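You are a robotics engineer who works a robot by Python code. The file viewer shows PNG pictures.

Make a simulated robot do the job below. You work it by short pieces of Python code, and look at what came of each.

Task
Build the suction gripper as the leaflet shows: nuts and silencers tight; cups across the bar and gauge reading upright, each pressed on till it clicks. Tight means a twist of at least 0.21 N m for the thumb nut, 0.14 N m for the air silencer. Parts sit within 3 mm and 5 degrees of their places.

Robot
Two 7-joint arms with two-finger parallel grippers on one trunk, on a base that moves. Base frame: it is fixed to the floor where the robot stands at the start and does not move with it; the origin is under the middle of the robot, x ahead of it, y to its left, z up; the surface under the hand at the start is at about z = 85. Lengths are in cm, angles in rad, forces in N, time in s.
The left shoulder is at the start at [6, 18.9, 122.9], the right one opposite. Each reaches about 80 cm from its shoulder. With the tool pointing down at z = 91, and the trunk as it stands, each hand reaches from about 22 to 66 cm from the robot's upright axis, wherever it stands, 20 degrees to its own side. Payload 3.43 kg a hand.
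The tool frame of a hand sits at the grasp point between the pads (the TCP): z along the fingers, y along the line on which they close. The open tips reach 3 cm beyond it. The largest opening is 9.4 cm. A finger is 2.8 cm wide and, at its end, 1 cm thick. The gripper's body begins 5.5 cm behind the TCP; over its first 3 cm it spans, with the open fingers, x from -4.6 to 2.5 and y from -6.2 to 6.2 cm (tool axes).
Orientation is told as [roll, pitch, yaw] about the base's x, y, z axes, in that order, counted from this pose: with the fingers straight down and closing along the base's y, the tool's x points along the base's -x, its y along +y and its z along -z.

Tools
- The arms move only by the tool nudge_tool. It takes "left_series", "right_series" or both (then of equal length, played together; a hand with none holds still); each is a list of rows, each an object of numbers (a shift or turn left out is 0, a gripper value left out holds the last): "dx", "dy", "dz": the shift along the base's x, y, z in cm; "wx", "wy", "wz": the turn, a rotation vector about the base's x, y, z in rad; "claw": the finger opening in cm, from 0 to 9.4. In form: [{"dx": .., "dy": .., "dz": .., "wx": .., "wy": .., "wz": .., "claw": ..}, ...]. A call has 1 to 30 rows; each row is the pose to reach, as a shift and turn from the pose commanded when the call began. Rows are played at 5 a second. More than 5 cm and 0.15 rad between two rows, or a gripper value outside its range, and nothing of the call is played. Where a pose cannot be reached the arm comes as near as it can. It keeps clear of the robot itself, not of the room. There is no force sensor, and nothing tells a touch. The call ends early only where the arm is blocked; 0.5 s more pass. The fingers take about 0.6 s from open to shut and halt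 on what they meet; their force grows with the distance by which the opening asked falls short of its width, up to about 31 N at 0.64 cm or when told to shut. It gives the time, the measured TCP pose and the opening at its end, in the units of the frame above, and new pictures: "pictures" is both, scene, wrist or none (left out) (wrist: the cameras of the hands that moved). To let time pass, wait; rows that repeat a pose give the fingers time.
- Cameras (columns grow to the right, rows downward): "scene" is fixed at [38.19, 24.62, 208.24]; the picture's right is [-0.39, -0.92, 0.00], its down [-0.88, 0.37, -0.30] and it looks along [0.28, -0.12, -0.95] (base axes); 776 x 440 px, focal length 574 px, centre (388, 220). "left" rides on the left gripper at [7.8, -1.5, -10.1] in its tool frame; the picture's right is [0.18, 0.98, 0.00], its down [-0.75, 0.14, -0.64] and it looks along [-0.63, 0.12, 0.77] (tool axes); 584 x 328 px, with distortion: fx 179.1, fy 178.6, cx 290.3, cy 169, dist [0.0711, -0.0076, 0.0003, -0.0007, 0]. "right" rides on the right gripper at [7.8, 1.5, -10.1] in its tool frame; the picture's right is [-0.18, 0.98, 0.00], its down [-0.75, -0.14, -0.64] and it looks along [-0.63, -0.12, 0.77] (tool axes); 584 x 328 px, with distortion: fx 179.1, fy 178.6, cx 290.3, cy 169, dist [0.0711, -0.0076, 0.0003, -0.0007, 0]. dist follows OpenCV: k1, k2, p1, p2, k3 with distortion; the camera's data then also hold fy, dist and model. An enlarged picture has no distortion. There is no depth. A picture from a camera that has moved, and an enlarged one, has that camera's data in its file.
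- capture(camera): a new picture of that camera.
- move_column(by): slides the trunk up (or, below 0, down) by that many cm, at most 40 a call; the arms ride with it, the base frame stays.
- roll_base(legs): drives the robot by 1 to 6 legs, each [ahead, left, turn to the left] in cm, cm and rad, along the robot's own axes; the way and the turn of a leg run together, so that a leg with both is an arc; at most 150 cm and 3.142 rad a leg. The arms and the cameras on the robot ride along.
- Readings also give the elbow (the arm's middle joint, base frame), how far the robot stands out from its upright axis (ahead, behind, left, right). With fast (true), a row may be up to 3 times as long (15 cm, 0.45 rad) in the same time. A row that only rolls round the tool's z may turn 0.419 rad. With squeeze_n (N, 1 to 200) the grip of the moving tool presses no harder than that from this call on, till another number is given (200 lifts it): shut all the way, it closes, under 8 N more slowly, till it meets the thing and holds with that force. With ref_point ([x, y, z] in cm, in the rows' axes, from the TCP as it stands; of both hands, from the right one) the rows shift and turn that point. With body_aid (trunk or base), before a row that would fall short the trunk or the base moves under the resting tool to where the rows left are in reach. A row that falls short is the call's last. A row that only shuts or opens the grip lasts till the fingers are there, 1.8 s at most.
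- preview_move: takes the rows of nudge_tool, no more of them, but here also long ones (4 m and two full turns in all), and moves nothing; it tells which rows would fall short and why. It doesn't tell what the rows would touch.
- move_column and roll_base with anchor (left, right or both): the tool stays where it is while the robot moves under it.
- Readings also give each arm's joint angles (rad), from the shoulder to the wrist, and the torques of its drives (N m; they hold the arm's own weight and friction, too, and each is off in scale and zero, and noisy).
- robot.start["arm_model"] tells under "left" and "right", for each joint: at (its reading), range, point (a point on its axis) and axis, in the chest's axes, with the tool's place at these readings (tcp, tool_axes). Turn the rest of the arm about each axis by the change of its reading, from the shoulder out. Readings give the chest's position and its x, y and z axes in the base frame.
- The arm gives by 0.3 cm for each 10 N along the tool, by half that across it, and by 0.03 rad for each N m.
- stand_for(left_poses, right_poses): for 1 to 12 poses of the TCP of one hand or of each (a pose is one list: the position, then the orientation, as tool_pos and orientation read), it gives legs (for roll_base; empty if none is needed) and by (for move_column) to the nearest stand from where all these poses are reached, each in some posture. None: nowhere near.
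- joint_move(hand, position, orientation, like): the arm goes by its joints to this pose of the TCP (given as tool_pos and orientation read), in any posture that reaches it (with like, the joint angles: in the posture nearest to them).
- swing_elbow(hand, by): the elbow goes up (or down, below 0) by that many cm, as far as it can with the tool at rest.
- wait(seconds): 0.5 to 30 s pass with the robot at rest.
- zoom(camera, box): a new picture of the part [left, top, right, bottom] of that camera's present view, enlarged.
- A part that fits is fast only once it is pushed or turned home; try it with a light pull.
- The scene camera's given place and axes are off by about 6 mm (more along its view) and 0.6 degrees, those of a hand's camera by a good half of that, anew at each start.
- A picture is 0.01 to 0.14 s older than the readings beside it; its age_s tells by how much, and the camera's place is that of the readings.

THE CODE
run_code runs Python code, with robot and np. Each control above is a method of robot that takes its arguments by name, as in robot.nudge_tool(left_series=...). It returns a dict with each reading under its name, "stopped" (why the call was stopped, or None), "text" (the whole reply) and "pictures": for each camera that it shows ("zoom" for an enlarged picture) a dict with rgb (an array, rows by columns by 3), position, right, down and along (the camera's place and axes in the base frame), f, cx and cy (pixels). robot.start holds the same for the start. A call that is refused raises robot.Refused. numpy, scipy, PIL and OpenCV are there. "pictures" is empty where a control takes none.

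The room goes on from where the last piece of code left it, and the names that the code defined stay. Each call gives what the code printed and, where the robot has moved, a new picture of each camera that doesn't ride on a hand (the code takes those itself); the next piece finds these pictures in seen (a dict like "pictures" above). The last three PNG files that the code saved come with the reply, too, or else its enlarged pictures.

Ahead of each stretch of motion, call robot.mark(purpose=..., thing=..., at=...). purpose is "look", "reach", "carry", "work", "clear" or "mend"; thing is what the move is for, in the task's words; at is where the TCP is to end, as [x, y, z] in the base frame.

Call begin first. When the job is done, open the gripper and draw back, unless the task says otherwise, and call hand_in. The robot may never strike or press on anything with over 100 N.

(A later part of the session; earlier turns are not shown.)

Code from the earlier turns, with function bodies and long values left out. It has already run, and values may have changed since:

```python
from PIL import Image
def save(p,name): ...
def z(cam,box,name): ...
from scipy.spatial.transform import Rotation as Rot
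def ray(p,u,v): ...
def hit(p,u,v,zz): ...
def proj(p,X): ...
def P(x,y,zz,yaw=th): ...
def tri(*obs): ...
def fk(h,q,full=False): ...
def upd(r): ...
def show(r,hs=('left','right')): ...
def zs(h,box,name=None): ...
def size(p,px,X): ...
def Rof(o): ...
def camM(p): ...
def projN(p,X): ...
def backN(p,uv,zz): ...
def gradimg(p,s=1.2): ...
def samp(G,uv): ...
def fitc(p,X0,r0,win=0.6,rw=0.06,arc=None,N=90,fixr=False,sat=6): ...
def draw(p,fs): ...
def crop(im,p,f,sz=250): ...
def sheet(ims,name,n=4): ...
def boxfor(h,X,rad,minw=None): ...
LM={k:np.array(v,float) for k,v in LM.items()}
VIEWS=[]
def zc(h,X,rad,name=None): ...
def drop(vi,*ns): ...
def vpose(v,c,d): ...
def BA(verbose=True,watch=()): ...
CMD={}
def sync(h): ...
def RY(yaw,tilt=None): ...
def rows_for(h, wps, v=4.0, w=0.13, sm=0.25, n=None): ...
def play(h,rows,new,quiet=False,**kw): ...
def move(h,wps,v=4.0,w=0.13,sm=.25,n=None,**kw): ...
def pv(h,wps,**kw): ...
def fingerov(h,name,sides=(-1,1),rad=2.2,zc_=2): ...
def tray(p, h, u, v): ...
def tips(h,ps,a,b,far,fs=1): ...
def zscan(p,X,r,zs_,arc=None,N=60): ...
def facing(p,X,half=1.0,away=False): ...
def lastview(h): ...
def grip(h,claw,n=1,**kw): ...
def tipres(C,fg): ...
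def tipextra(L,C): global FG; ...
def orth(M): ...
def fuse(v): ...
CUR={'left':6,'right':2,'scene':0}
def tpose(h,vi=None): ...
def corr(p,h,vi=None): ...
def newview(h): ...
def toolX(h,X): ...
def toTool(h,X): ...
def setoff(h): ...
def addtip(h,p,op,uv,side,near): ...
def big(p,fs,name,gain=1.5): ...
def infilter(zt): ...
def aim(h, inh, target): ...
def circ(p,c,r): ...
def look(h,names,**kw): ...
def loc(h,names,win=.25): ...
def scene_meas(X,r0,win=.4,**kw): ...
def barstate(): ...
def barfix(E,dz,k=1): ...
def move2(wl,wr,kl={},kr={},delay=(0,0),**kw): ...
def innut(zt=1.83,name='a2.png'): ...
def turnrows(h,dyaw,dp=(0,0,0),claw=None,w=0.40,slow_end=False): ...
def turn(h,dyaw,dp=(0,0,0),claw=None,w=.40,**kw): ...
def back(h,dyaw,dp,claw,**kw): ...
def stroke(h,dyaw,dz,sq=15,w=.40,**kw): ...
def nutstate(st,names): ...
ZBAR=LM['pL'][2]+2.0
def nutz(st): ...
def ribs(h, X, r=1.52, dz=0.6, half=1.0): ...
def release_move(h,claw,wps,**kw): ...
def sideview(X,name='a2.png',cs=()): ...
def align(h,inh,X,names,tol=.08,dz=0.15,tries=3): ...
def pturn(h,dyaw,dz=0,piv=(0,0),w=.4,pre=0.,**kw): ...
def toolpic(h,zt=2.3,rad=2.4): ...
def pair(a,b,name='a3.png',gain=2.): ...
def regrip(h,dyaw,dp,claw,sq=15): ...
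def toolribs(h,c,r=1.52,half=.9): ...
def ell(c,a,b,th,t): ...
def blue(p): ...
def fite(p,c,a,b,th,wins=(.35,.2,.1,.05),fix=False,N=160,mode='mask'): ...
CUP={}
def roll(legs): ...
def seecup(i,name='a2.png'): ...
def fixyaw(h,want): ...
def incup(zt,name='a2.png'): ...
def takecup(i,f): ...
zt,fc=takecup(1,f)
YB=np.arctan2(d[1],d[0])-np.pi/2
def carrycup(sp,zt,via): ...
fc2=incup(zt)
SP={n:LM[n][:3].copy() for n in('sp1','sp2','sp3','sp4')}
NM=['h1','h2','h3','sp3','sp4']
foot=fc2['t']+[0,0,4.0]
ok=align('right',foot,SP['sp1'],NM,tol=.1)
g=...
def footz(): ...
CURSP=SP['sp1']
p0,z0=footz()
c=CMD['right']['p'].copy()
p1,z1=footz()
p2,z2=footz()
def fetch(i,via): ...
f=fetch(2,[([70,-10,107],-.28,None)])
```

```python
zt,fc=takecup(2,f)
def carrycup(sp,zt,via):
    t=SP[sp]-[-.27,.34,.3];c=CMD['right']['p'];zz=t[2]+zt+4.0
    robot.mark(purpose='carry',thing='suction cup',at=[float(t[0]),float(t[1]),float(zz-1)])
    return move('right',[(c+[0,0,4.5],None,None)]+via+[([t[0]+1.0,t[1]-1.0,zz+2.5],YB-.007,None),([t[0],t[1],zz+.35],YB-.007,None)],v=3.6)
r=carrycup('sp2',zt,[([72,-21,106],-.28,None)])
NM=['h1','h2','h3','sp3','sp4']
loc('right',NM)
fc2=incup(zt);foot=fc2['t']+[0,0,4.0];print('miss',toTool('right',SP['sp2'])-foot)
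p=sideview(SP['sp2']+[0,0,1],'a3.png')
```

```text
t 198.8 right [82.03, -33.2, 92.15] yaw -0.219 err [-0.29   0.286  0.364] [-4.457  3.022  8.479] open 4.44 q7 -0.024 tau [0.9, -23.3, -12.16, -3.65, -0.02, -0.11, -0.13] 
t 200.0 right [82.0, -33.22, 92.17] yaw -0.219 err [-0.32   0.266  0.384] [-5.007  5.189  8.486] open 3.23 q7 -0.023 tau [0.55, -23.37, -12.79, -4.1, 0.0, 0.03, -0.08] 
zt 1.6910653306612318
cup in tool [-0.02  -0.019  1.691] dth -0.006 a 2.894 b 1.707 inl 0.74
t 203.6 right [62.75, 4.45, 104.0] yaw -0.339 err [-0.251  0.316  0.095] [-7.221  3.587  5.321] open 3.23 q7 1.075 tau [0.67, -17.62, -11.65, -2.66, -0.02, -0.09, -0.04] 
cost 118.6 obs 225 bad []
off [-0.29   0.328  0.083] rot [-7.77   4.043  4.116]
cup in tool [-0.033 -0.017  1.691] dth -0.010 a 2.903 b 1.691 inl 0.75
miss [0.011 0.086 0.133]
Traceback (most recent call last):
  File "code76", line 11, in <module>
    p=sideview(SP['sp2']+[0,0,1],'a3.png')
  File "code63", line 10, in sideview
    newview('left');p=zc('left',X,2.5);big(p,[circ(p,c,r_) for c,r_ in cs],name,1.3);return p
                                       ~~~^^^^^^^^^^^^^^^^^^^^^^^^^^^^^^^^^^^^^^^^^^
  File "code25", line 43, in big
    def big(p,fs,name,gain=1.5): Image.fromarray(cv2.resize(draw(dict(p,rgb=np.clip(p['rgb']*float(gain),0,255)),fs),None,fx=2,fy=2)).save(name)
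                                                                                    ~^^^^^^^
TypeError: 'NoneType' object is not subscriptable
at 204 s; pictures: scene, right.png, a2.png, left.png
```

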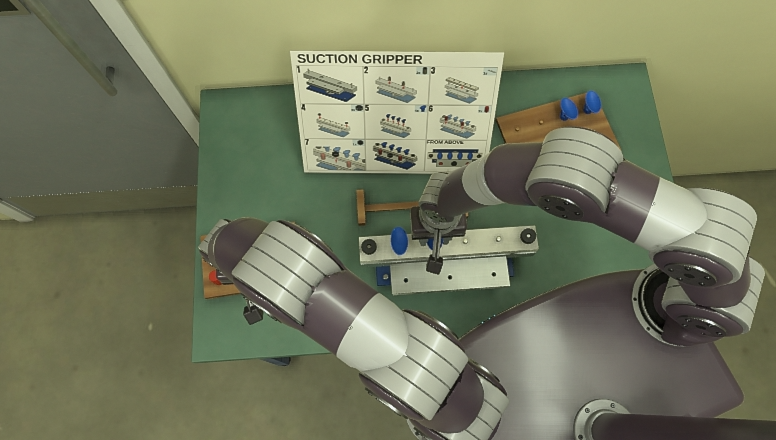

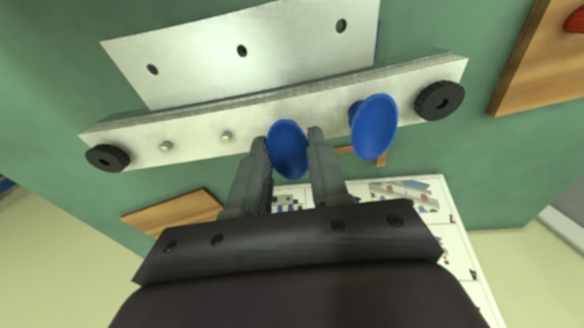

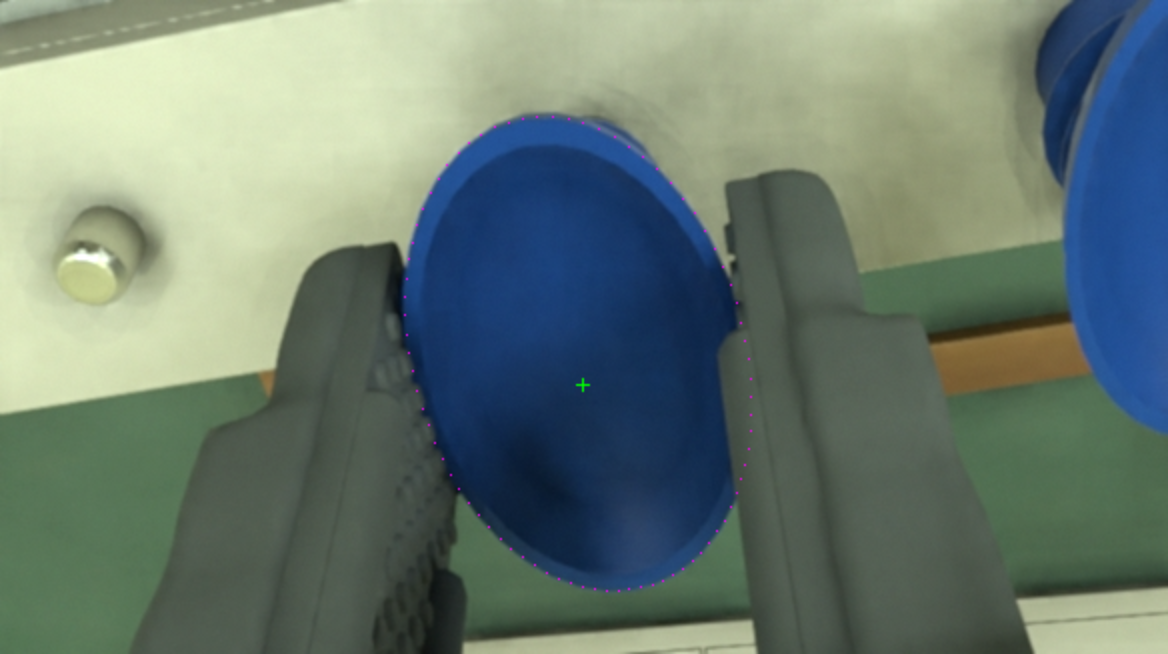

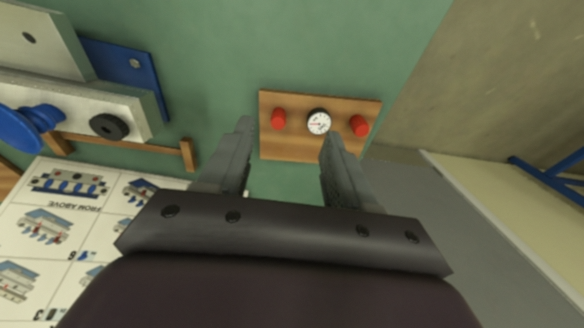

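```python
def presscup(sp,zt,foot,NM):
    robot.mark(purpose='work',thing='suction cup',at=[float(SP[sp][0]),float(SP[sp][1]),float(ZBAR+foot[2])])
    g=aim('right',foot,np.r_[SP[sp][:2],ZBAR]);g[2]=ZBAR+foot[2]-.3
    c=CMD['right']['p']
    move('right',[(np.r_[g[:2],c[2]-.3],fixyaw('right',YB+.005),None),(g-[0,0,.6],None,None)],v=.35,sm=.05)
    loc('right',NM,win=.2);z1=tpose('right')[0][2];f1=incup(zt,'a3.png');print('pressed: foot over bar %.2f'%(z1-foot[2]-ZBAR),'spigot in tool',toTool('right',SP[sp]))
    if abs(z1-foot[2]-ZBAR)>.2: return False
    move('right',[(np.r_[g[:2],z1+.02],None,None)],n=3)
    loc('right',NM,win=.2);z2=tpose('right')[0][2];f2=incup(zt);print('rise under pull %.2f'%(z2-z1),'cup angle off %.3f'%(f2['th']-YB))
    return z2-z1<.06
print(presscup('sp2',zt,foot,NM))
```

```text
t 205.4 right [62.81, 4.6, 102.82] yaw -0.331 err [-0.209  0.382  0.888] [-6.302  3.206  5.431] open 3.25 q7 1.072 tau [-0.87, -11.15, -6.62, -1.54, 0.03, -0.95, -0.03] 
cost 119.7 obs 230 bad []
off [-0.243  0.367  0.825] rot [-6.245  3.464  4.826]
cup in tool [-0.038 -0.02   1.691] dth -0.009 a 2.907 b 1.693 inl 0.74
pressed: foot over bar -0.07 spigot in tool [ 0.001 -0.086  4.594]
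t 206.4 right [62.79, 4.59, 103.09] yaw -0.331 err [-0.229  0.372  0.313] [-9.142  4.175  5.433] open 3.25 q7 1.075 tau [-0.44, -18.65, -12.39, -3.55, 0.01, -0.06, -0.01] 
cost 121.5 obs 235 bad []
off [-0.258  0.399  0.277] rot [-8.588  4.341  4.273]
cup in tool [-0.039 -0.018  1.691] dth -0.010 a 2.910 b 1.692 inl 0.74
rise under pull 0.30 cup angle off -0.005
False
at 206 s; pictures: scene, a1.png, right.png, a2.png
```

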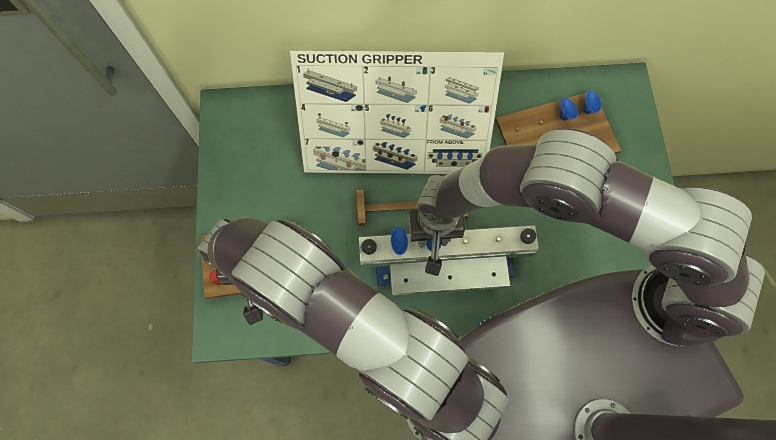

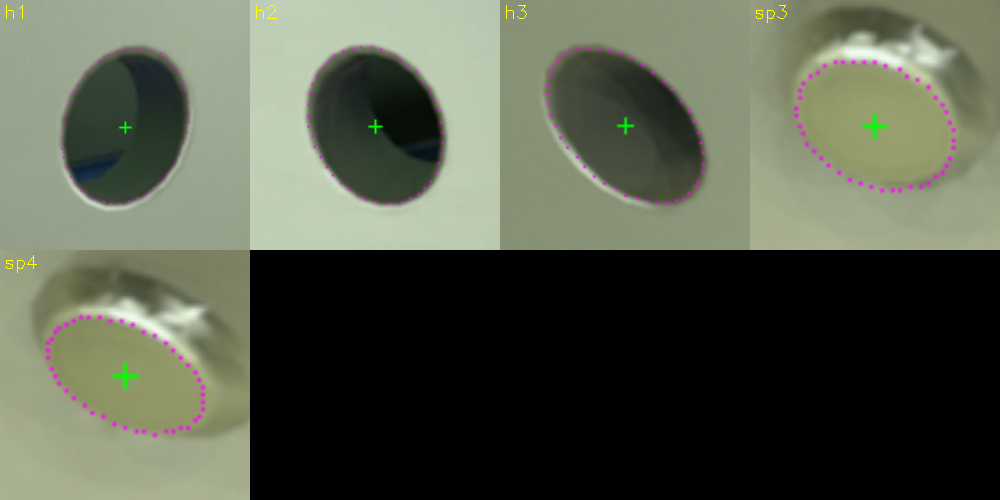

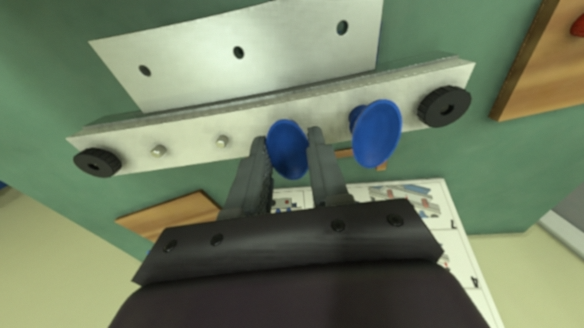

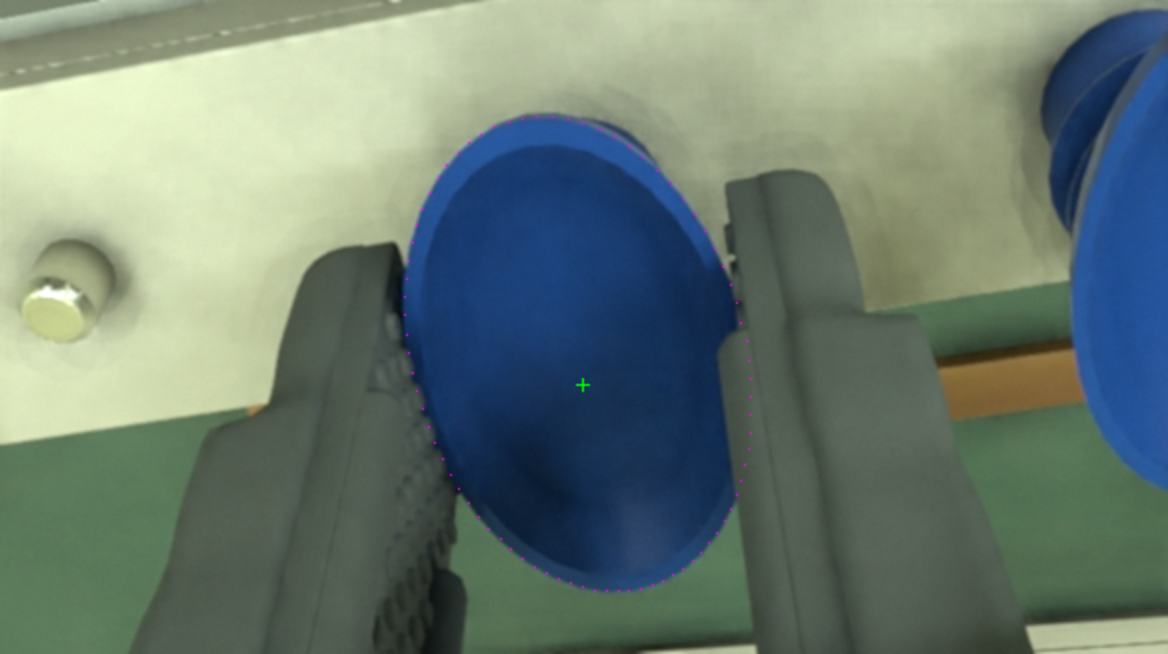

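```python
im=Image.open('a3.png');im.save('a4.png')
for vi in range(len(VIEWS)-14,len(VIEWS)):
    v=VIEWS[vi]
    if v['h']!='right': continue
    t,R=tpose('right',vi);sp='sp1' if t[1]>8 else 'sp2'
    print(vi,t,'off',t-v['cmd']['p'],'sp in tool',(SP[sp]-t)@R,'tilt',Rot.from_matrix(R@RY(YB).T).as_rotvec()*1000)
newview('scene');p=zc('scene',np.r_[SP['sp1'][:2],101.1],4);f=fite(p,np.r_[SP['sp1'][:2],101.1],2.9,1.71,YB);print(f['c'],SP['sp1'],f['th']-YB,f['inl'])
newview('right');p=zc('right',np.r_[SP['sp1'][:2],101.1],4);f=fite(p,np.r_[SP['sp1'][:2],101.1],2.9,1.71,YB);print(f['c'],SP['sp1'],f['th']-YB,f['inl'],f['a'],f['b'])
```

```text
63 [ 64.963  10.873 104.152] off [-0.249  0.364  0.313] sp in tool [ 0.051 -0.045  5.987] tilt [-5.584 -0.745  0.658]
64 [ 64.881  10.824 103.006] off [-0.261  0.323  0.357] sp in tool [-0.022  0.017  4.841] tilt [-3.964  0.523  0.34 ]
67 [ 64.916  10.851 102.939] off [-0.226  0.35   0.891] sp in tool [ 0.014 -0.032  4.775] tilt [-2.59  -2.598  0.976]
69 [ 64.916  10.843 102.935] off [-0.225  0.342  0.036] sp in tool [ 0.018 -0.025  4.77 ] tilt [-2.54  -2.653  1.074]
70 [ 82.022 -33.269  94.844] off [-0.264  0.228  0.344] sp in tool [26.508 33.062 -3.45 ] tilt [ -4.071   1.671 129.254]
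71 [ 82.    -33.217  92.121] off [-0.321  0.269  0.336] sp in tool [26.77  32.781 -6.099] tilt [ -4.237   6.389 121.193]
72 [ 62.713   4.463 103.99 ] off [-0.288  0.329  0.084] sp in tool [-0.02   0.067  5.825] tilt [-7.755  4.042 -2.86 ]
74 [ 62.775   4.586 102.757] off [-0.243  0.368  0.825] sp in tool [ 0.    -0.088  4.594] tilt [-6.227  3.473  5.704]
75 [ 62.761   4.617 103.054] off [-0.258  0.399  0.277] sp in tool [-0.024 -0.098  4.891] tilt [-8.586  4.345  5.162]
[ 64.96   10.798 101.1  ] [64.904 10.813 98.165] -0.00166801075174966 1.0
[ 64.952  10.826 101.1  ] [64.904 10.813 98.165] 0.008227801149245373 0.91875 2.9035307214231865 1.7066079034945456
at 206 s; pictures: a4.png, scene.png, right.png
```

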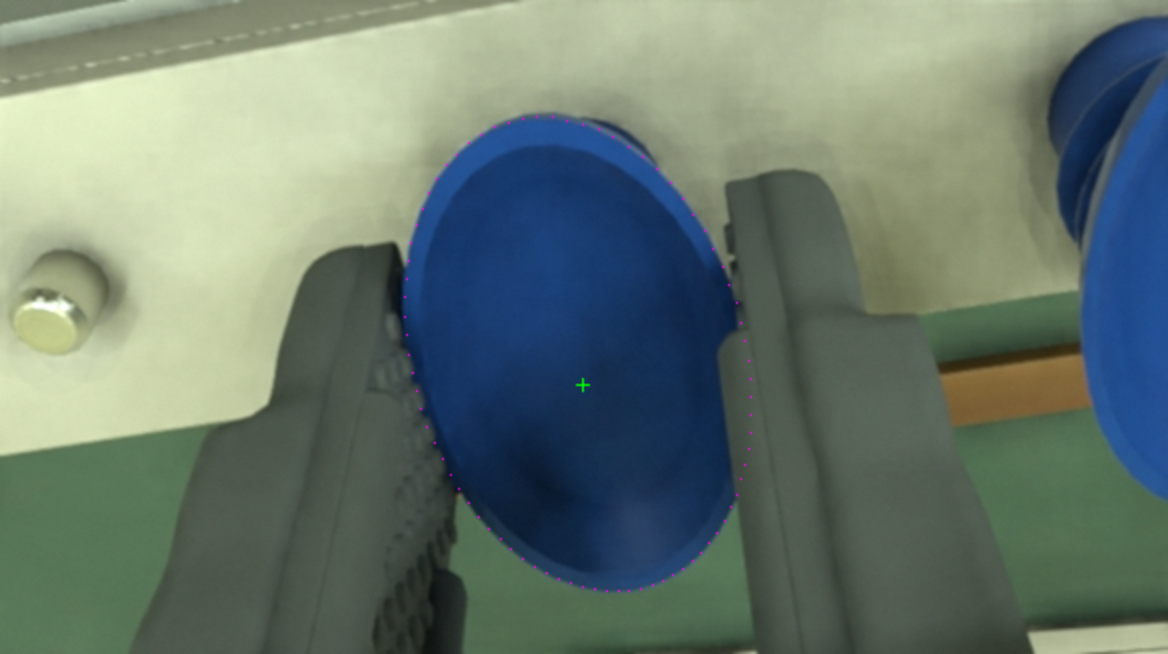

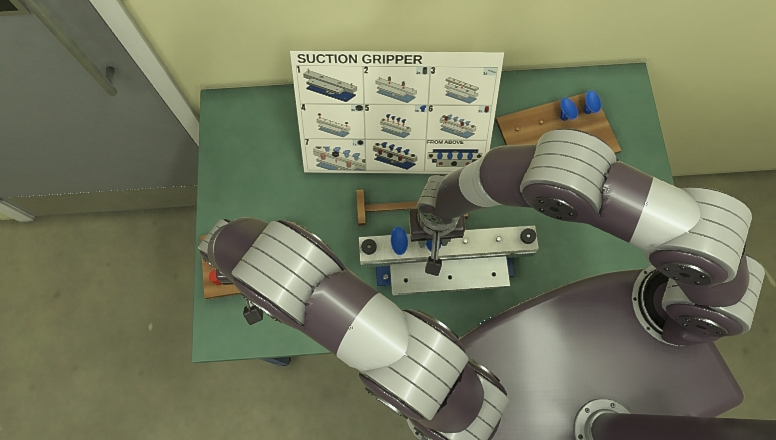

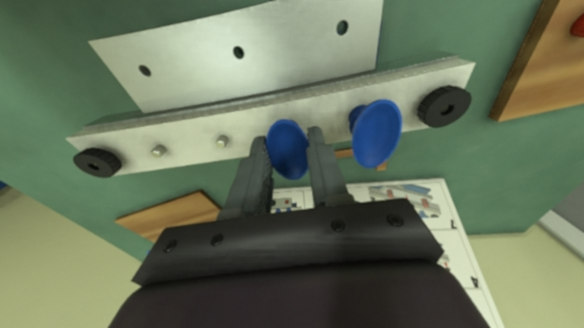

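```python
robot.mark(purpose='work',thing='suction cup',at=[62.75,4.5,102.8])
foot=np.array([-.038,-.018,zt+4.0])
g=aim('right',foot,SP['sp2']+[0,0,.25])
r=move('right',[(g,None,None)],n=4,squeeze_n=30);loc('right',NM,win=.2)
ok=align('right',foot,SP['sp2'],NM,tol=.07,dz=.2,tries=2)
def presscup(sp,zt,foot,NM,F=30):
    robot.mark(purpose='work',thing='suction cup',at=[float(SP[sp][0]),float(SP[sp][1]),float(ZBAR+foot[2])])
    g=aim('right',foot,np.r_[SP[sp][:2],ZBAR]);g[2]=ZBAR+foot[2]-.05-.3
    c=CMD['right']['p'];g[:2]=c[:2]+(g[:2]-c[:2])*.7
    move('right',[(np.r_[g[:2],c[2]-.3],None,None),(g-[0,0,F*.03],None,None)],v=.35,sm=.05,squeeze_n=30)
    loc('right',NM,win=.2);z1=tpose('right')[0][2];f1=incup(zt,'a3.png');print('pressed: foot over bar %.2f'%(z1-foot[2]-ZBAR),'spigot in tool',toTool('right',SP[sp]))
    if abs(z1-foot[2]-ZBAR)>.25: return False
    move('right',[(np.r_[g[:2],z1-.08],None,None)],n=3)
    loc('right',NM,win=.2);z2=tpose('right')[0][2];f2=incup(zt);print('rise under pull %.2f'%(z2-z1),'cup angle off %.3f'%(f2['th']-YB))
    return z2-z1<.06
print(presscup('sp2',zt,foot,NM))
```

```text
t 208.3 right [62.59, 4.57, 104.19] yaw -0.331 err [-0.393  0.417  0.362] [-1.57   1.592  5.429] open 3.21 q7 1.066 tau [0.33, -18.03, -11.21, -2.62, -0.05, -0.12, -0.01] 
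cost 124.1 obs 240 bad []
off [-0.344  0.403  0.269] rot [-2.445  0.786  4.317]
miss [-0.075 -0.015  0.241]
t 208.8 right [62.77, 4.46, 104.15] yaw -0.331 err [-0.266  0.338  0.363] [-1.57   1.592  5.429] open 3.21 q7 1.063 tau [0.56, -17.88, -11.82, -2.82, -0.12, 0.01, 0.01] 
cost 127.0 obs 245 bad []
off [-0.364  0.342  0.317] rot [-1.457  2.64   4.697]
miss [-0.027  0.059  0.248]
t 210.5 right [62.75, 4.48, 102.78] yaw -0.331 err [-0.317  0.325  1.198] [ 5.356 -2.883  5.431] open 3.21 q7 1.058 tau [-0.41, -6.15, -3.4, -0.34, 0.13, -0.55, 0.02] 
cost 127.8 obs 250 bad []
off [-0.312  0.345  1.17 ] rot [ 4.509 -2.927  4.551]
cup in tool [-0.035 -0.016  1.691] dth -0.004 a 2.906 b 1.687 inl 0.72
pressed: foot over bar -0.08 spigot in tool [ 0.02  -0.056  4.587]
t 211.3 right [62.76, 4.48, 102.78] yaw -0.331 err [-0.307  0.325  0.109] [3.485 0.923 4.425] open 3.21 q7 1.058 tau [0.49, -19.7, -12.61, -2.66, -0.14, 0.41, 0.04] 
cost 130.8 obs 255 bad []
off [-0.303  0.357  0.074] rot [3.164 0.971 4.793]
cup in tool [-0.036 -0.014  1.691] dth -0.004 a 2.904 b 1.688 inl 0.72
rise under pull -0.01 cup angle off 0.002
True
at 211 s; pictures: scene, a1.png, right.png, a2.png
```

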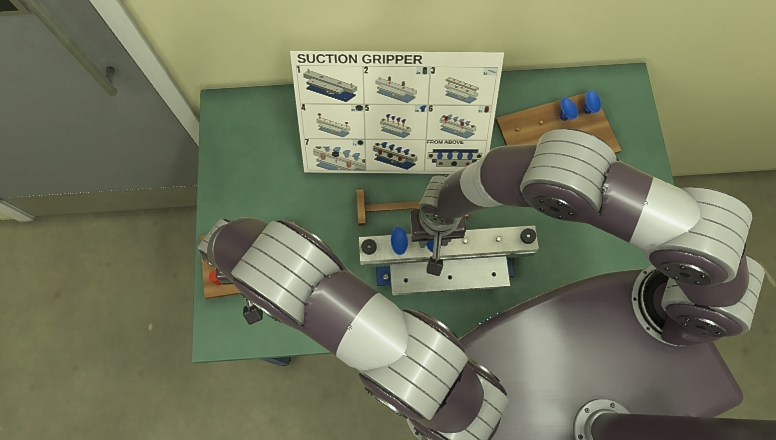

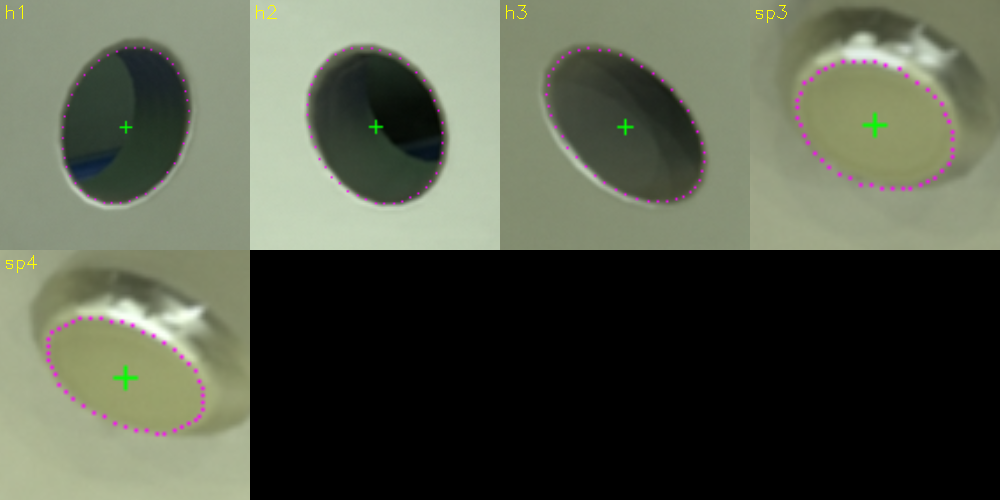

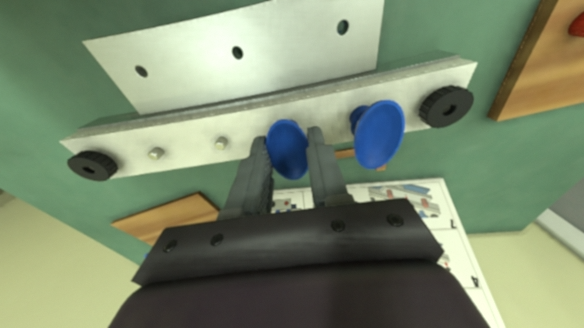

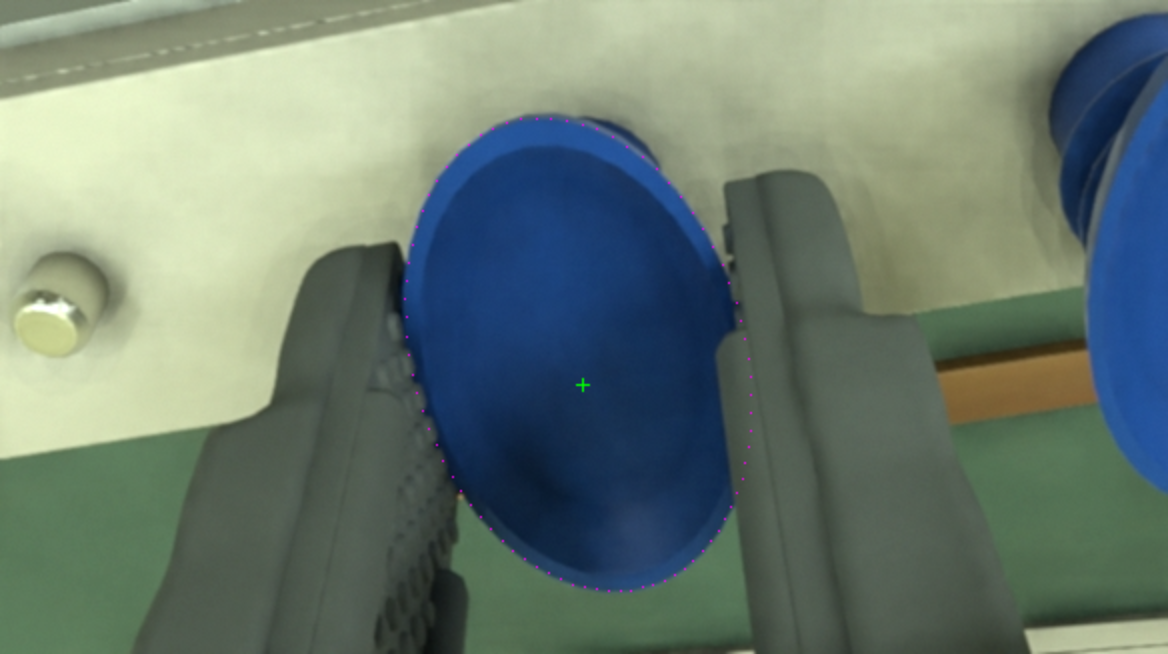

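```python
for k in range(2):
    r=upd(robot.wait(seconds=.5));print(r['right_tool_pos'],r['right_joint torques'])
loc('right',NM,win=.2);print(tpose('right')[0])
```

```text
[62.75, 4.48, 102.78] [0.39, -19.7, -12.0, -2.67, -0.1, 0.49, 0.02]
[62.75, 4.48, 102.78] [0.56, -19.0, -12.41, -2.26, -0.1, 0.64, 0.0]
cost 131.6 obs 259 bad []
off [-0.301  0.348  0.065] rot [2.821 0.054 4.195]
[ 62.766   4.503 102.736]
at 212 s; pictures: scene, right.png, a1.png
```

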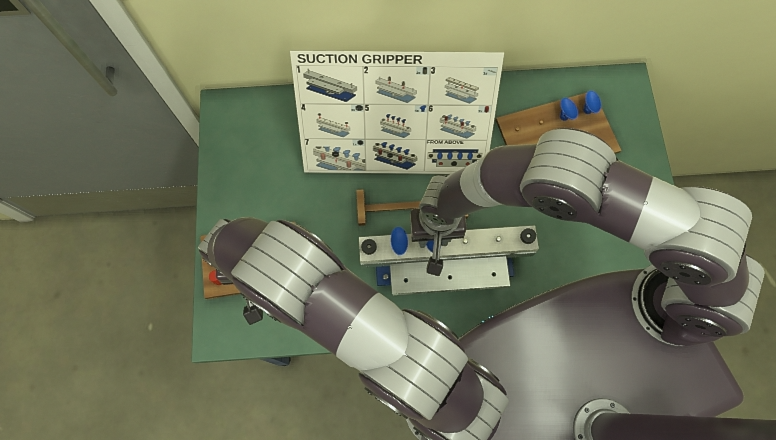

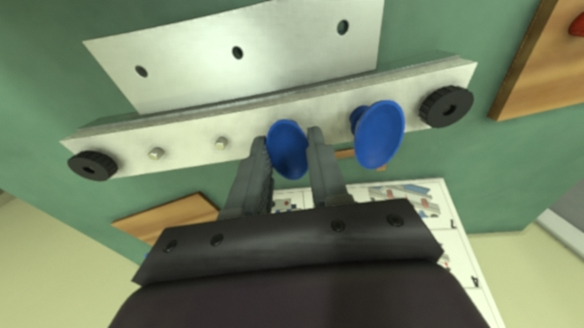

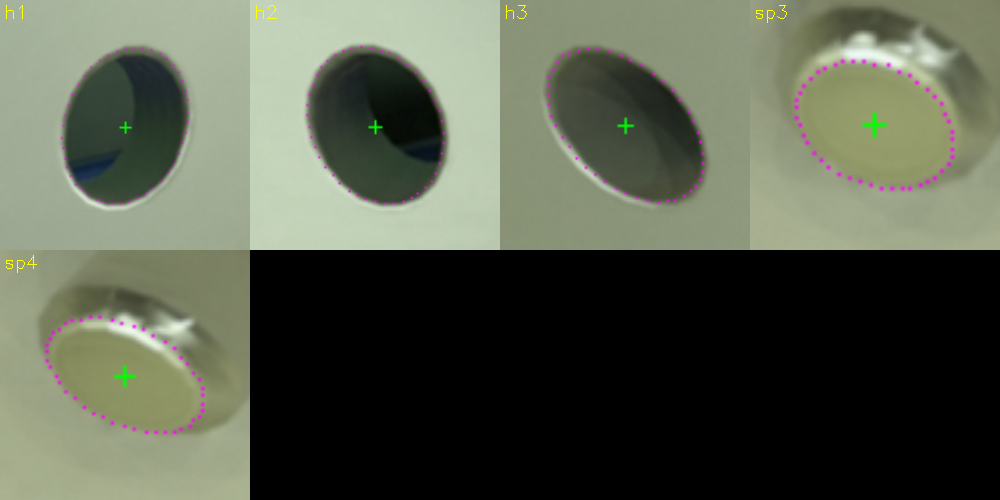

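```python
drop(CUR['right'],'sp4')
robot.mark(purpose='clear',thing='suction cup',at=[62.8,4.5,106.5])
f=fetch(3,[([70,-17,107],-.2,None)])
if f['inl']>.9 and np.hypot(*toTool('right',f['c'])[:2])<.5:
    zt,fc=takecup(3,f)
    r=carrycup('sp3',zt,[([71,-26,106],-.2,None)])
    NM=['h1','h2','h3','sp4']
    loc('right',NM)
    fc2=incup(zt);foot=fc2['t']+[0,0,4.0];print('miss',toTool('right',SP['sp3'])-foot)
```

```text
t 217.2 right [81.3, -39.2, 94.72] yaw -0.035 err [-0.344  0.252  0.22 ] [0.103 2.998 1.   ] open 4.4 q7 -0.328 tau [0.53, -23.48, -12.88, -3.63, -0.08, -0.02, -0.07] 
cup 3 [ 81.406 -39.268  90.43 ] d [ 0.032 -0.096  0.   ] th -0.038 a 2.886 b 1.691 inl 0.99 tool [-0.024 -0.055  4.319]
t 218.5 right [81.5, -39.27, 92.13] yaw -0.040 err [-0.16   0.239  0.249] [0.111 2.998 5.826] open 4.4 q7 -0.328 tau [0.59, -23.88, -12.49, -3.49, -0.08, -0.06, -0.06] 
t 219.5 right [81.5, -39.24, 92.14] yaw -0.040 err [-0.16   0.269  0.259] [-4.108 -2.85   5.82 ] open 3.23 q7 -0.326 tau [-0.04, -24.03, -12.33, -3.51, -0.15, 0.0, -0.01] 
zt 1.7108913157588006
cup in tool [ 0.084 -0.01   1.711] dth -0.005 a 2.892 b 1.699 inl 0.76
t 223.0 right [60.6, -1.7, 104.05] yaw -0.339 err [-0.23   0.496  0.123] [-0.905  3.49  10.32 ] open 3.23 q7 0.965 tau [0.79, -15.92, -10.7, -2.02, 0.0, -0.13, -0.09] 
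cost 133.6 obs 262 bad []
off [-0.23   0.511  0.19 ] rot [-0.513  4.735 10.089]
cup in tool [ 0.083 -0.007  1.711] dth -0.007 a 2.874 b 1.675 inl 0.76
miss [-0.125 -0.156  0.24 ]
at 223 s; pictures: scene, a1.png, right.png, a2.png
```

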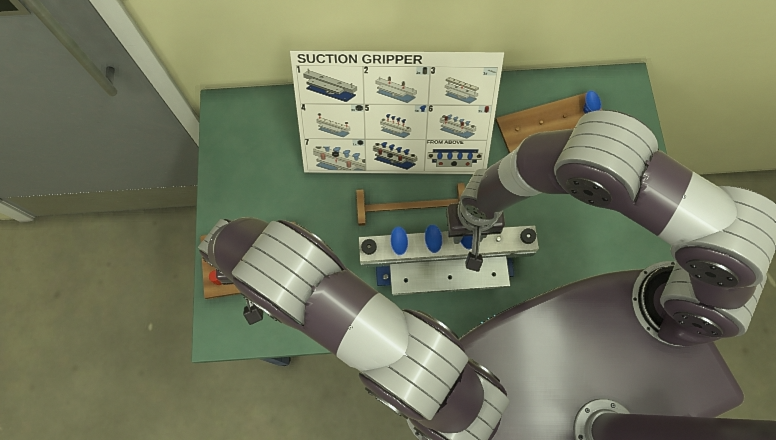

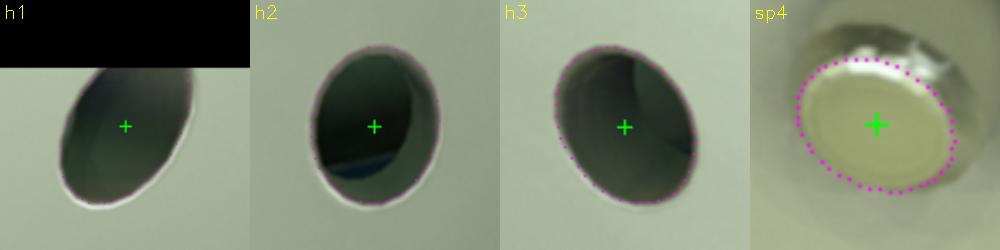

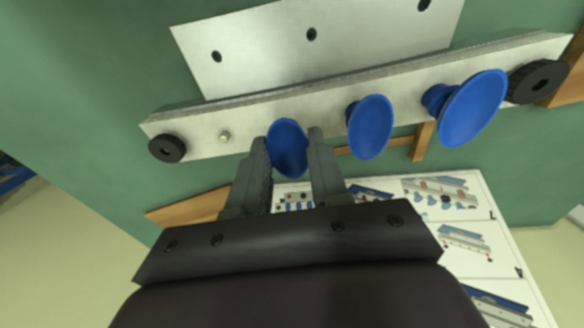

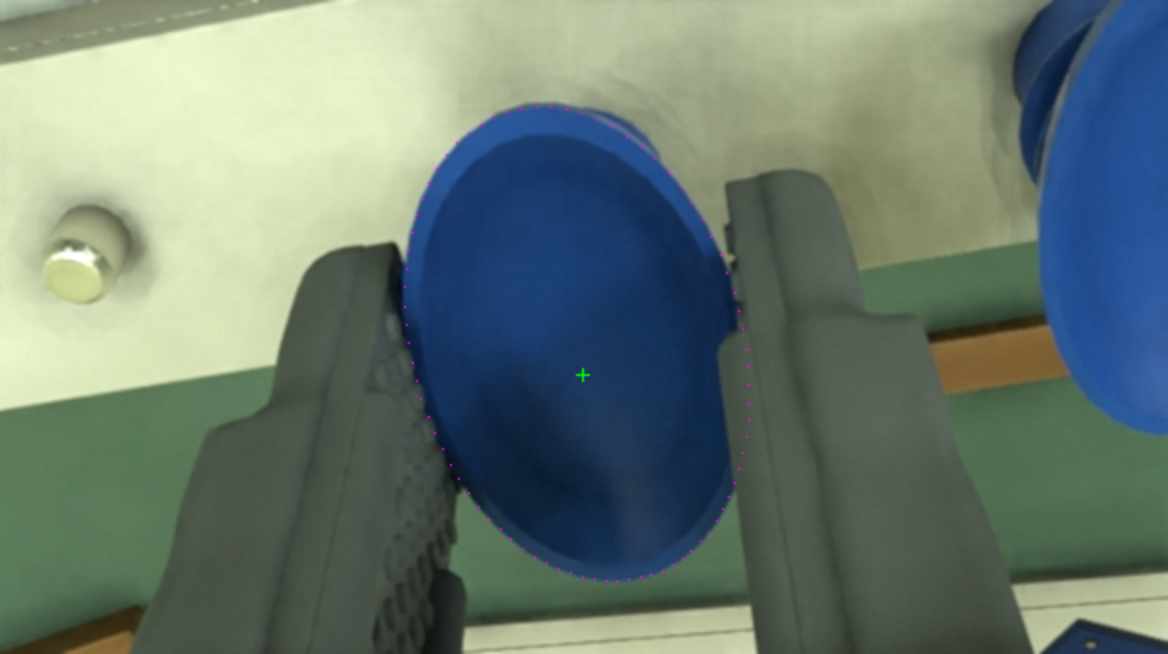

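```python
for n in('sp3','sp4'): SP[n]+=[.04,.01,0]
foot=np.array([.06,-.008,zt+4.0])
ok=align('right',foot,SP['sp3'],NM,tol=.08,dz=.2,tries=3)
if ok: print(presscup('sp3',zt,foot,NM))
```

```text
miss [-0.137 -0.132  0.24 ]
t 224.4 right [60.59, -1.92, 104.09] yaw -0.339 err [-0.309  0.412  0.203] [ 0.039  3.162 10.319] open 3.23 q7 0.956 tau [0.91, -14.99, -10.5, -2.17, -0.13, 0.02, 0.02] 
cost 135.2 obs 265 bad []
off [-0.295  0.372  0.227] rot [-0.414  2.907  9.544]
miss [-0.035  0.122  0.236]
t 224.9 right [60.56, -1.87, 104.11] yaw -0.339 err [-0.396  0.379  0.26 ] [-0.905  3.49  10.32 ] open 3.23 q7 0.96 tau [0.49, -15.79, -11.1, -2.14, -0.06, 0.02, -0.05] 
cost 136.8 obs 268 bad []
off [-0.381  0.342  0.279] rot [-1.264  3.022 10.048]
miss [-0.078  0.086  0.252]
t 225.4 right [60.61, -1.94, 104.23] yaw -0.339 err [-0.427  0.264  0.432] [-0.905  3.49  10.32 ] open 3.23 q7 0.958 tau [1.04, -14.51, -10.98, -2.3, -0.06, 0.13, -0.06] 
cost 141.9 obs 272 bad []
off [-0.386  0.297  0.351] rot [0.278 3.544 9.463]
miss [-0.013  0.055  0.271]
t 227.2 right [60.58, -2.05, 102.85] yaw -0.339 err [-0.477  0.121  1.248] [-0.61   1.276  0.318] open 3.2 q7 0.962 tau [-0.06, -3.89, -3.8, -1.85, -0.06, -1.31, 0.0] 
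cost 146.9 obs 275 bad []
off [-0.436  0.31   1.222] rot [0.132 1.423 0.018]
cup in tool [ 0.081 -0.005  1.711] dth -0.006 a 2.877 b 1.678 inl 0.73
pressed: foot over bar -0.03 spigot in tool [0.018 0.009 4.657]
t 228.0 right [60.58, -2.06, 102.85] yaw -0.339 err [-0.477  0.111  0.106] [0.72  5.048 0.32 ] open 3.2 q7 0.956 tau [0.63, -17.75, -13.1, -3.78, -0.08, -0.51, -0.01] 
cost 152.1 obs 278 bad []
off [-0.414  0.284  0.075] rot [ 1.003  5.093 -1.201]
cup in tool [ 0.082 -0.002  1.711] dth -0.005 a 2.873 b 1.680 inl 0.72
rise under pull -0.01 cup angle off -0.013
True
at 228 s; pictures: scene, a1.png, right.png, a2.png
```

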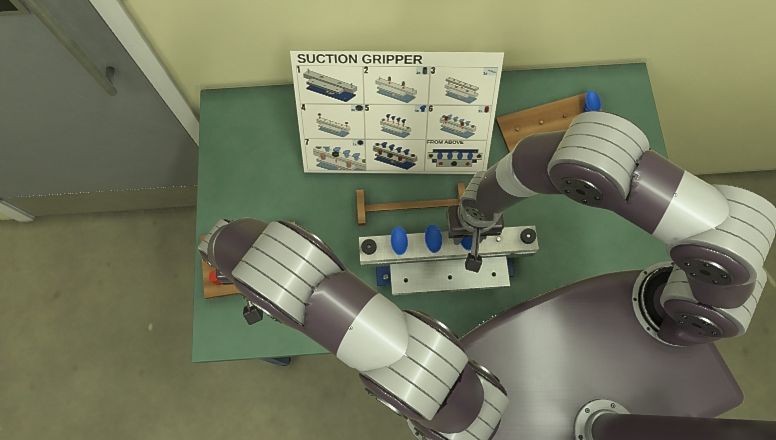

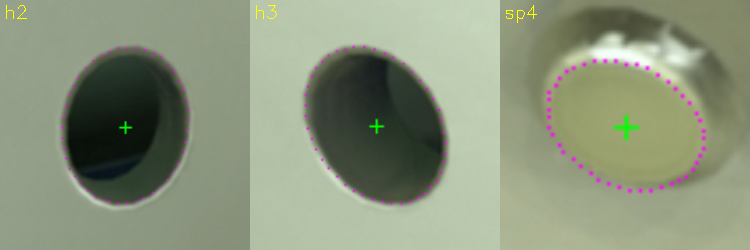

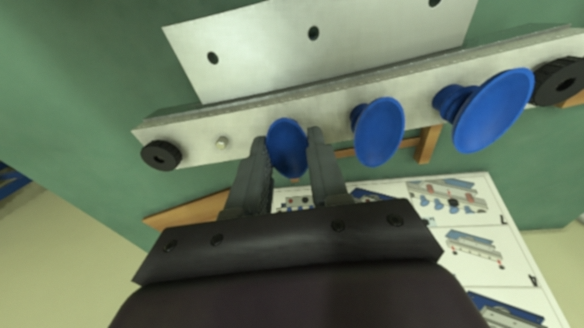

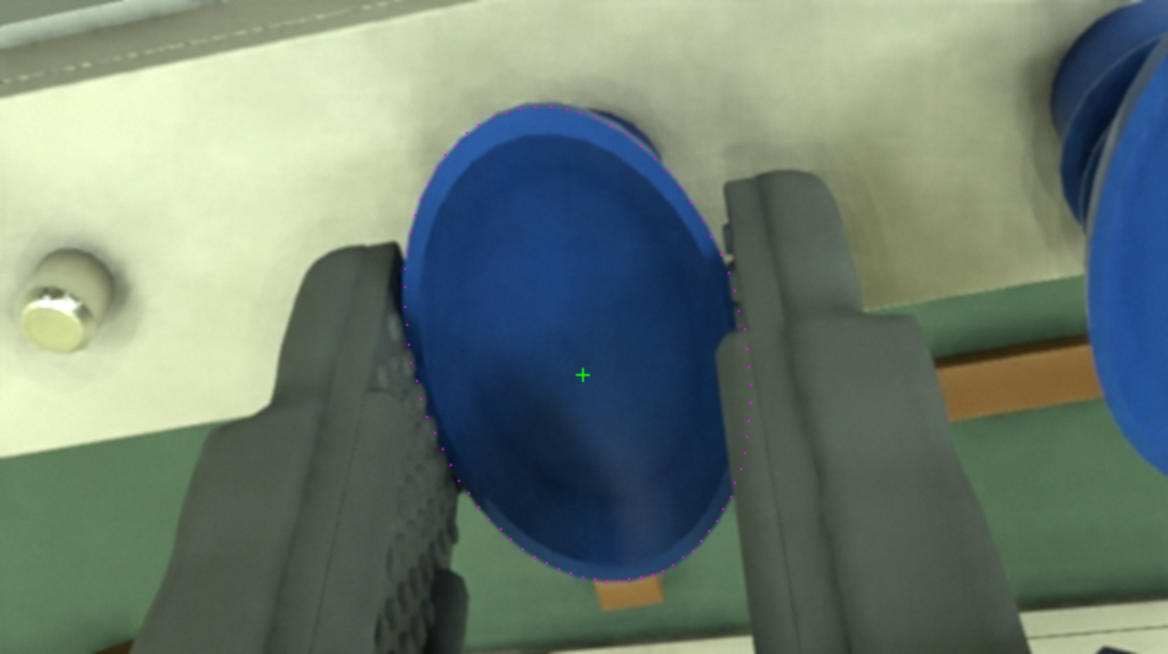

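```python
robot.mark(purpose='clear',thing='suction cup',at=[60.6,-1.9,106.5])
f=fetch(4,[([68,-22,106.5],-.3,None)])
if f['inl']>.9 and np.hypot(*toTool('right',f['c'])[:2])<.5:
    zt,fc=takecup(4,f)
    r=carrycup('sp4',zt,[([70,-31,106],-.3,None)])
    NM=['h1','h2','h3']
    loc('right',NM)
    fc2=incup(zt);foot=fc2['t']+[0,0,4.0];print('miss',toTool('right',SP['sp4'])-foot)
```

```text
t 232.9 right [80.77, -45.14, 94.73] yaw -0.275 err [-0.234  0.288  0.23 ] [-7.437  3.113  6.004] open 4.41 q7 -0.194 tau [0.12, -23.97, -13.3, -4.43, -0.07, -0.12, 0.04] 
cup 4 [ 80.741 -45.182  90.43 ] d [ 0.007 -0.034  0.   ] th -0.265 a 2.900 b 1.702 inl 0.99 tool [ 0.049 -0.029  4.357]
t 234.7 right [80.65, -45.04, 92.04] yaw -0.269 err [-0.294  0.419  0.197] [-6.932  4.995  7.252] open 4.41 q7 -0.202 tau [0.47, -24.39, -13.12, -4.05, -0.04, -0.06, -0.02] 
t 235.5 right [80.69, -45.08, 92.05] yaw -0.269 err [-0.254  0.379  0.207] [-6.407  6.925  7.26 ] open 3.28 q7 -0.202 tau [0.46, -23.98, -13.06, -4.52, -0.09, 0.04, 0.01] 
zt 1.6109464488088747
cup in tool [-0.071  0.006  1.611] dth 0.000 a 2.871 b 1.683 inl 0.74
t 239.2 right [58.42, -8.15, 104.13] yaw -0.339 err [-0.263  0.371  0.306] [-0.895  3.493  4.32 ] open 3.24 q7 0.85 tau [0.43, -12.47, -9.81, -1.24, -0.05, -0.11, -0.05] 
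cost 153.1 obs 280 bad []
off [-0.24   0.417  0.257] rot [-1.398  2.524  2.766]
cup in tool [-0.075  0.01   1.611] dth 0.002 a 2.864 b 1.666 inl 0.74
miss [ 0.066 -0.08   0.307]
at 239 s; pictures: scene, a1.png, right.png, a2.png
```

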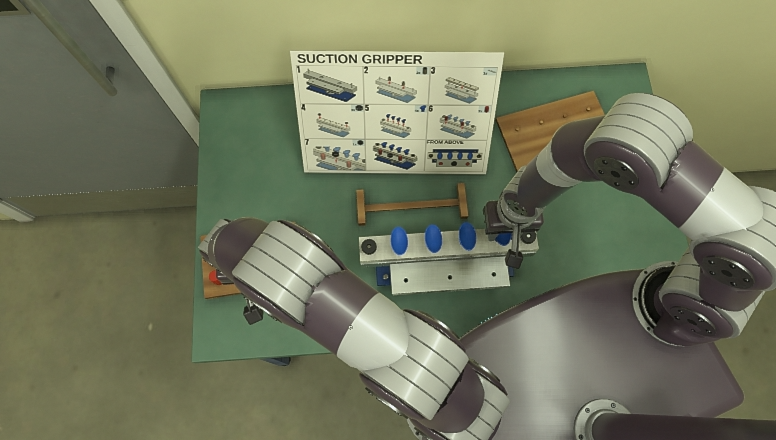

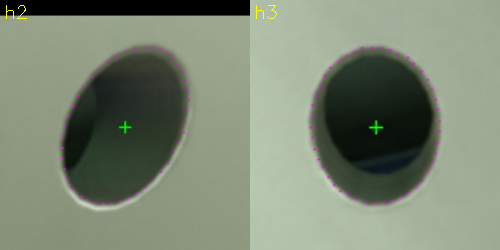

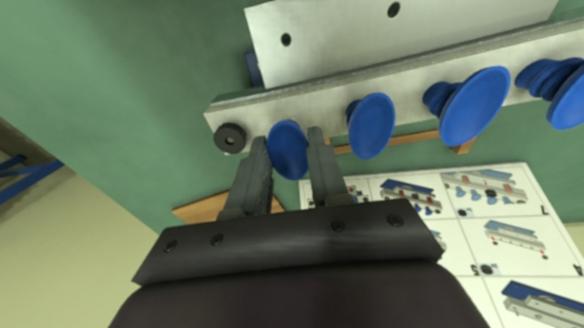

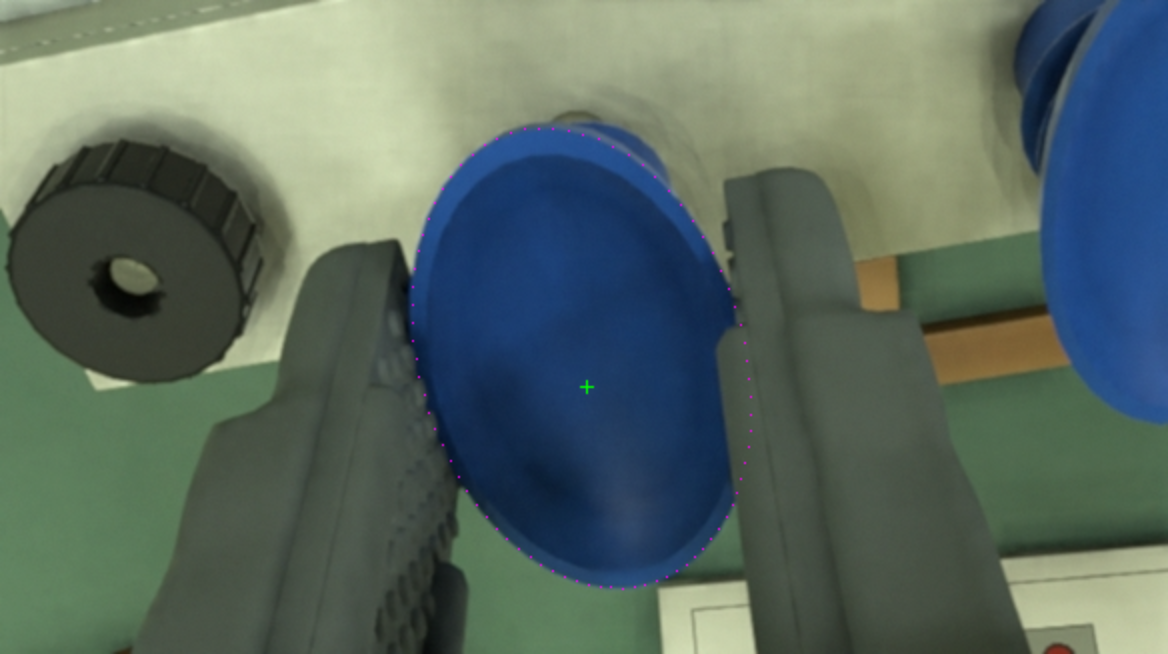

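```python
zt=1.71;fc2=incup(zt);foot=fc2['t']+[0,0,4.0]
ok=align('right',foot,SP['sp4'],NM,tol=.1,dz=.15,tries=2)
if ok: print(presscup('sp4',zt,foot,NM))
```

```text
cup in tool [-0.143 -0.002  1.71 ] dth 0.002 a 2.888 b 1.681 inl 0.74
miss [ 0.134 -0.068  0.208]
t 240.6 right [58.31, -8.15, 104.03] yaw -0.339 err [-0.253  0.388  0.264] [-0.895  3.493  4.32 ] open 3.24 q7 0.852 tau [0.01, -13.7, -9.49, -1.33, -0.12, 0.08, -0.05] 
cost 155.2 obs 282 bad []
off [-0.317  0.349  0.225] rot [-2.67   2.407  2.04 ]
miss [-0.02   0.083  0.118]
t 242.5 right [58.21, -8.13, 102.82] yaw -0.339 err [-0.385  0.357  1.219] [-3.444  2.267  4.319] open 3.21 q7 0.866 tau [0.97, -2.29, -1.98, -0.17, -0.17, -0.84, -0.03] 
cost 156.2 obs 284 bad []
off [-0.334  0.343  1.164] rot [-4.54   2.329  2.982]
cup in tool [-0.144 -0.005  1.71 ] dth -0.003 a 2.892 b 1.684 inl 0.74
pressed: foot over bar -0.09 spigot in tool [-0.158  0.039  4.602]
t 243.3 right [58.22, -8.13, 102.82] yaw -0.339 err [-0.375  0.357  0.135] [-2.782  4.154  4.323] open 3.22 q7 0.848 tau [1.44, -13.82, -10.55, -1.1, -0.11, -0.03, -0.02] 
cost 159.2 obs 286 bad []
off [-0.315  0.346  0.121] rot [-3.94   3.689  3.062]
cup in tool [-0.145 -0.006  1.71 ] dth -0.003 a 2.892 b 1.685 inl 0.74
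rise under pull 0.04 cup angle off -0.007
True
at 243 s; pictures: scene, a1.png, right.png, a2.png
```

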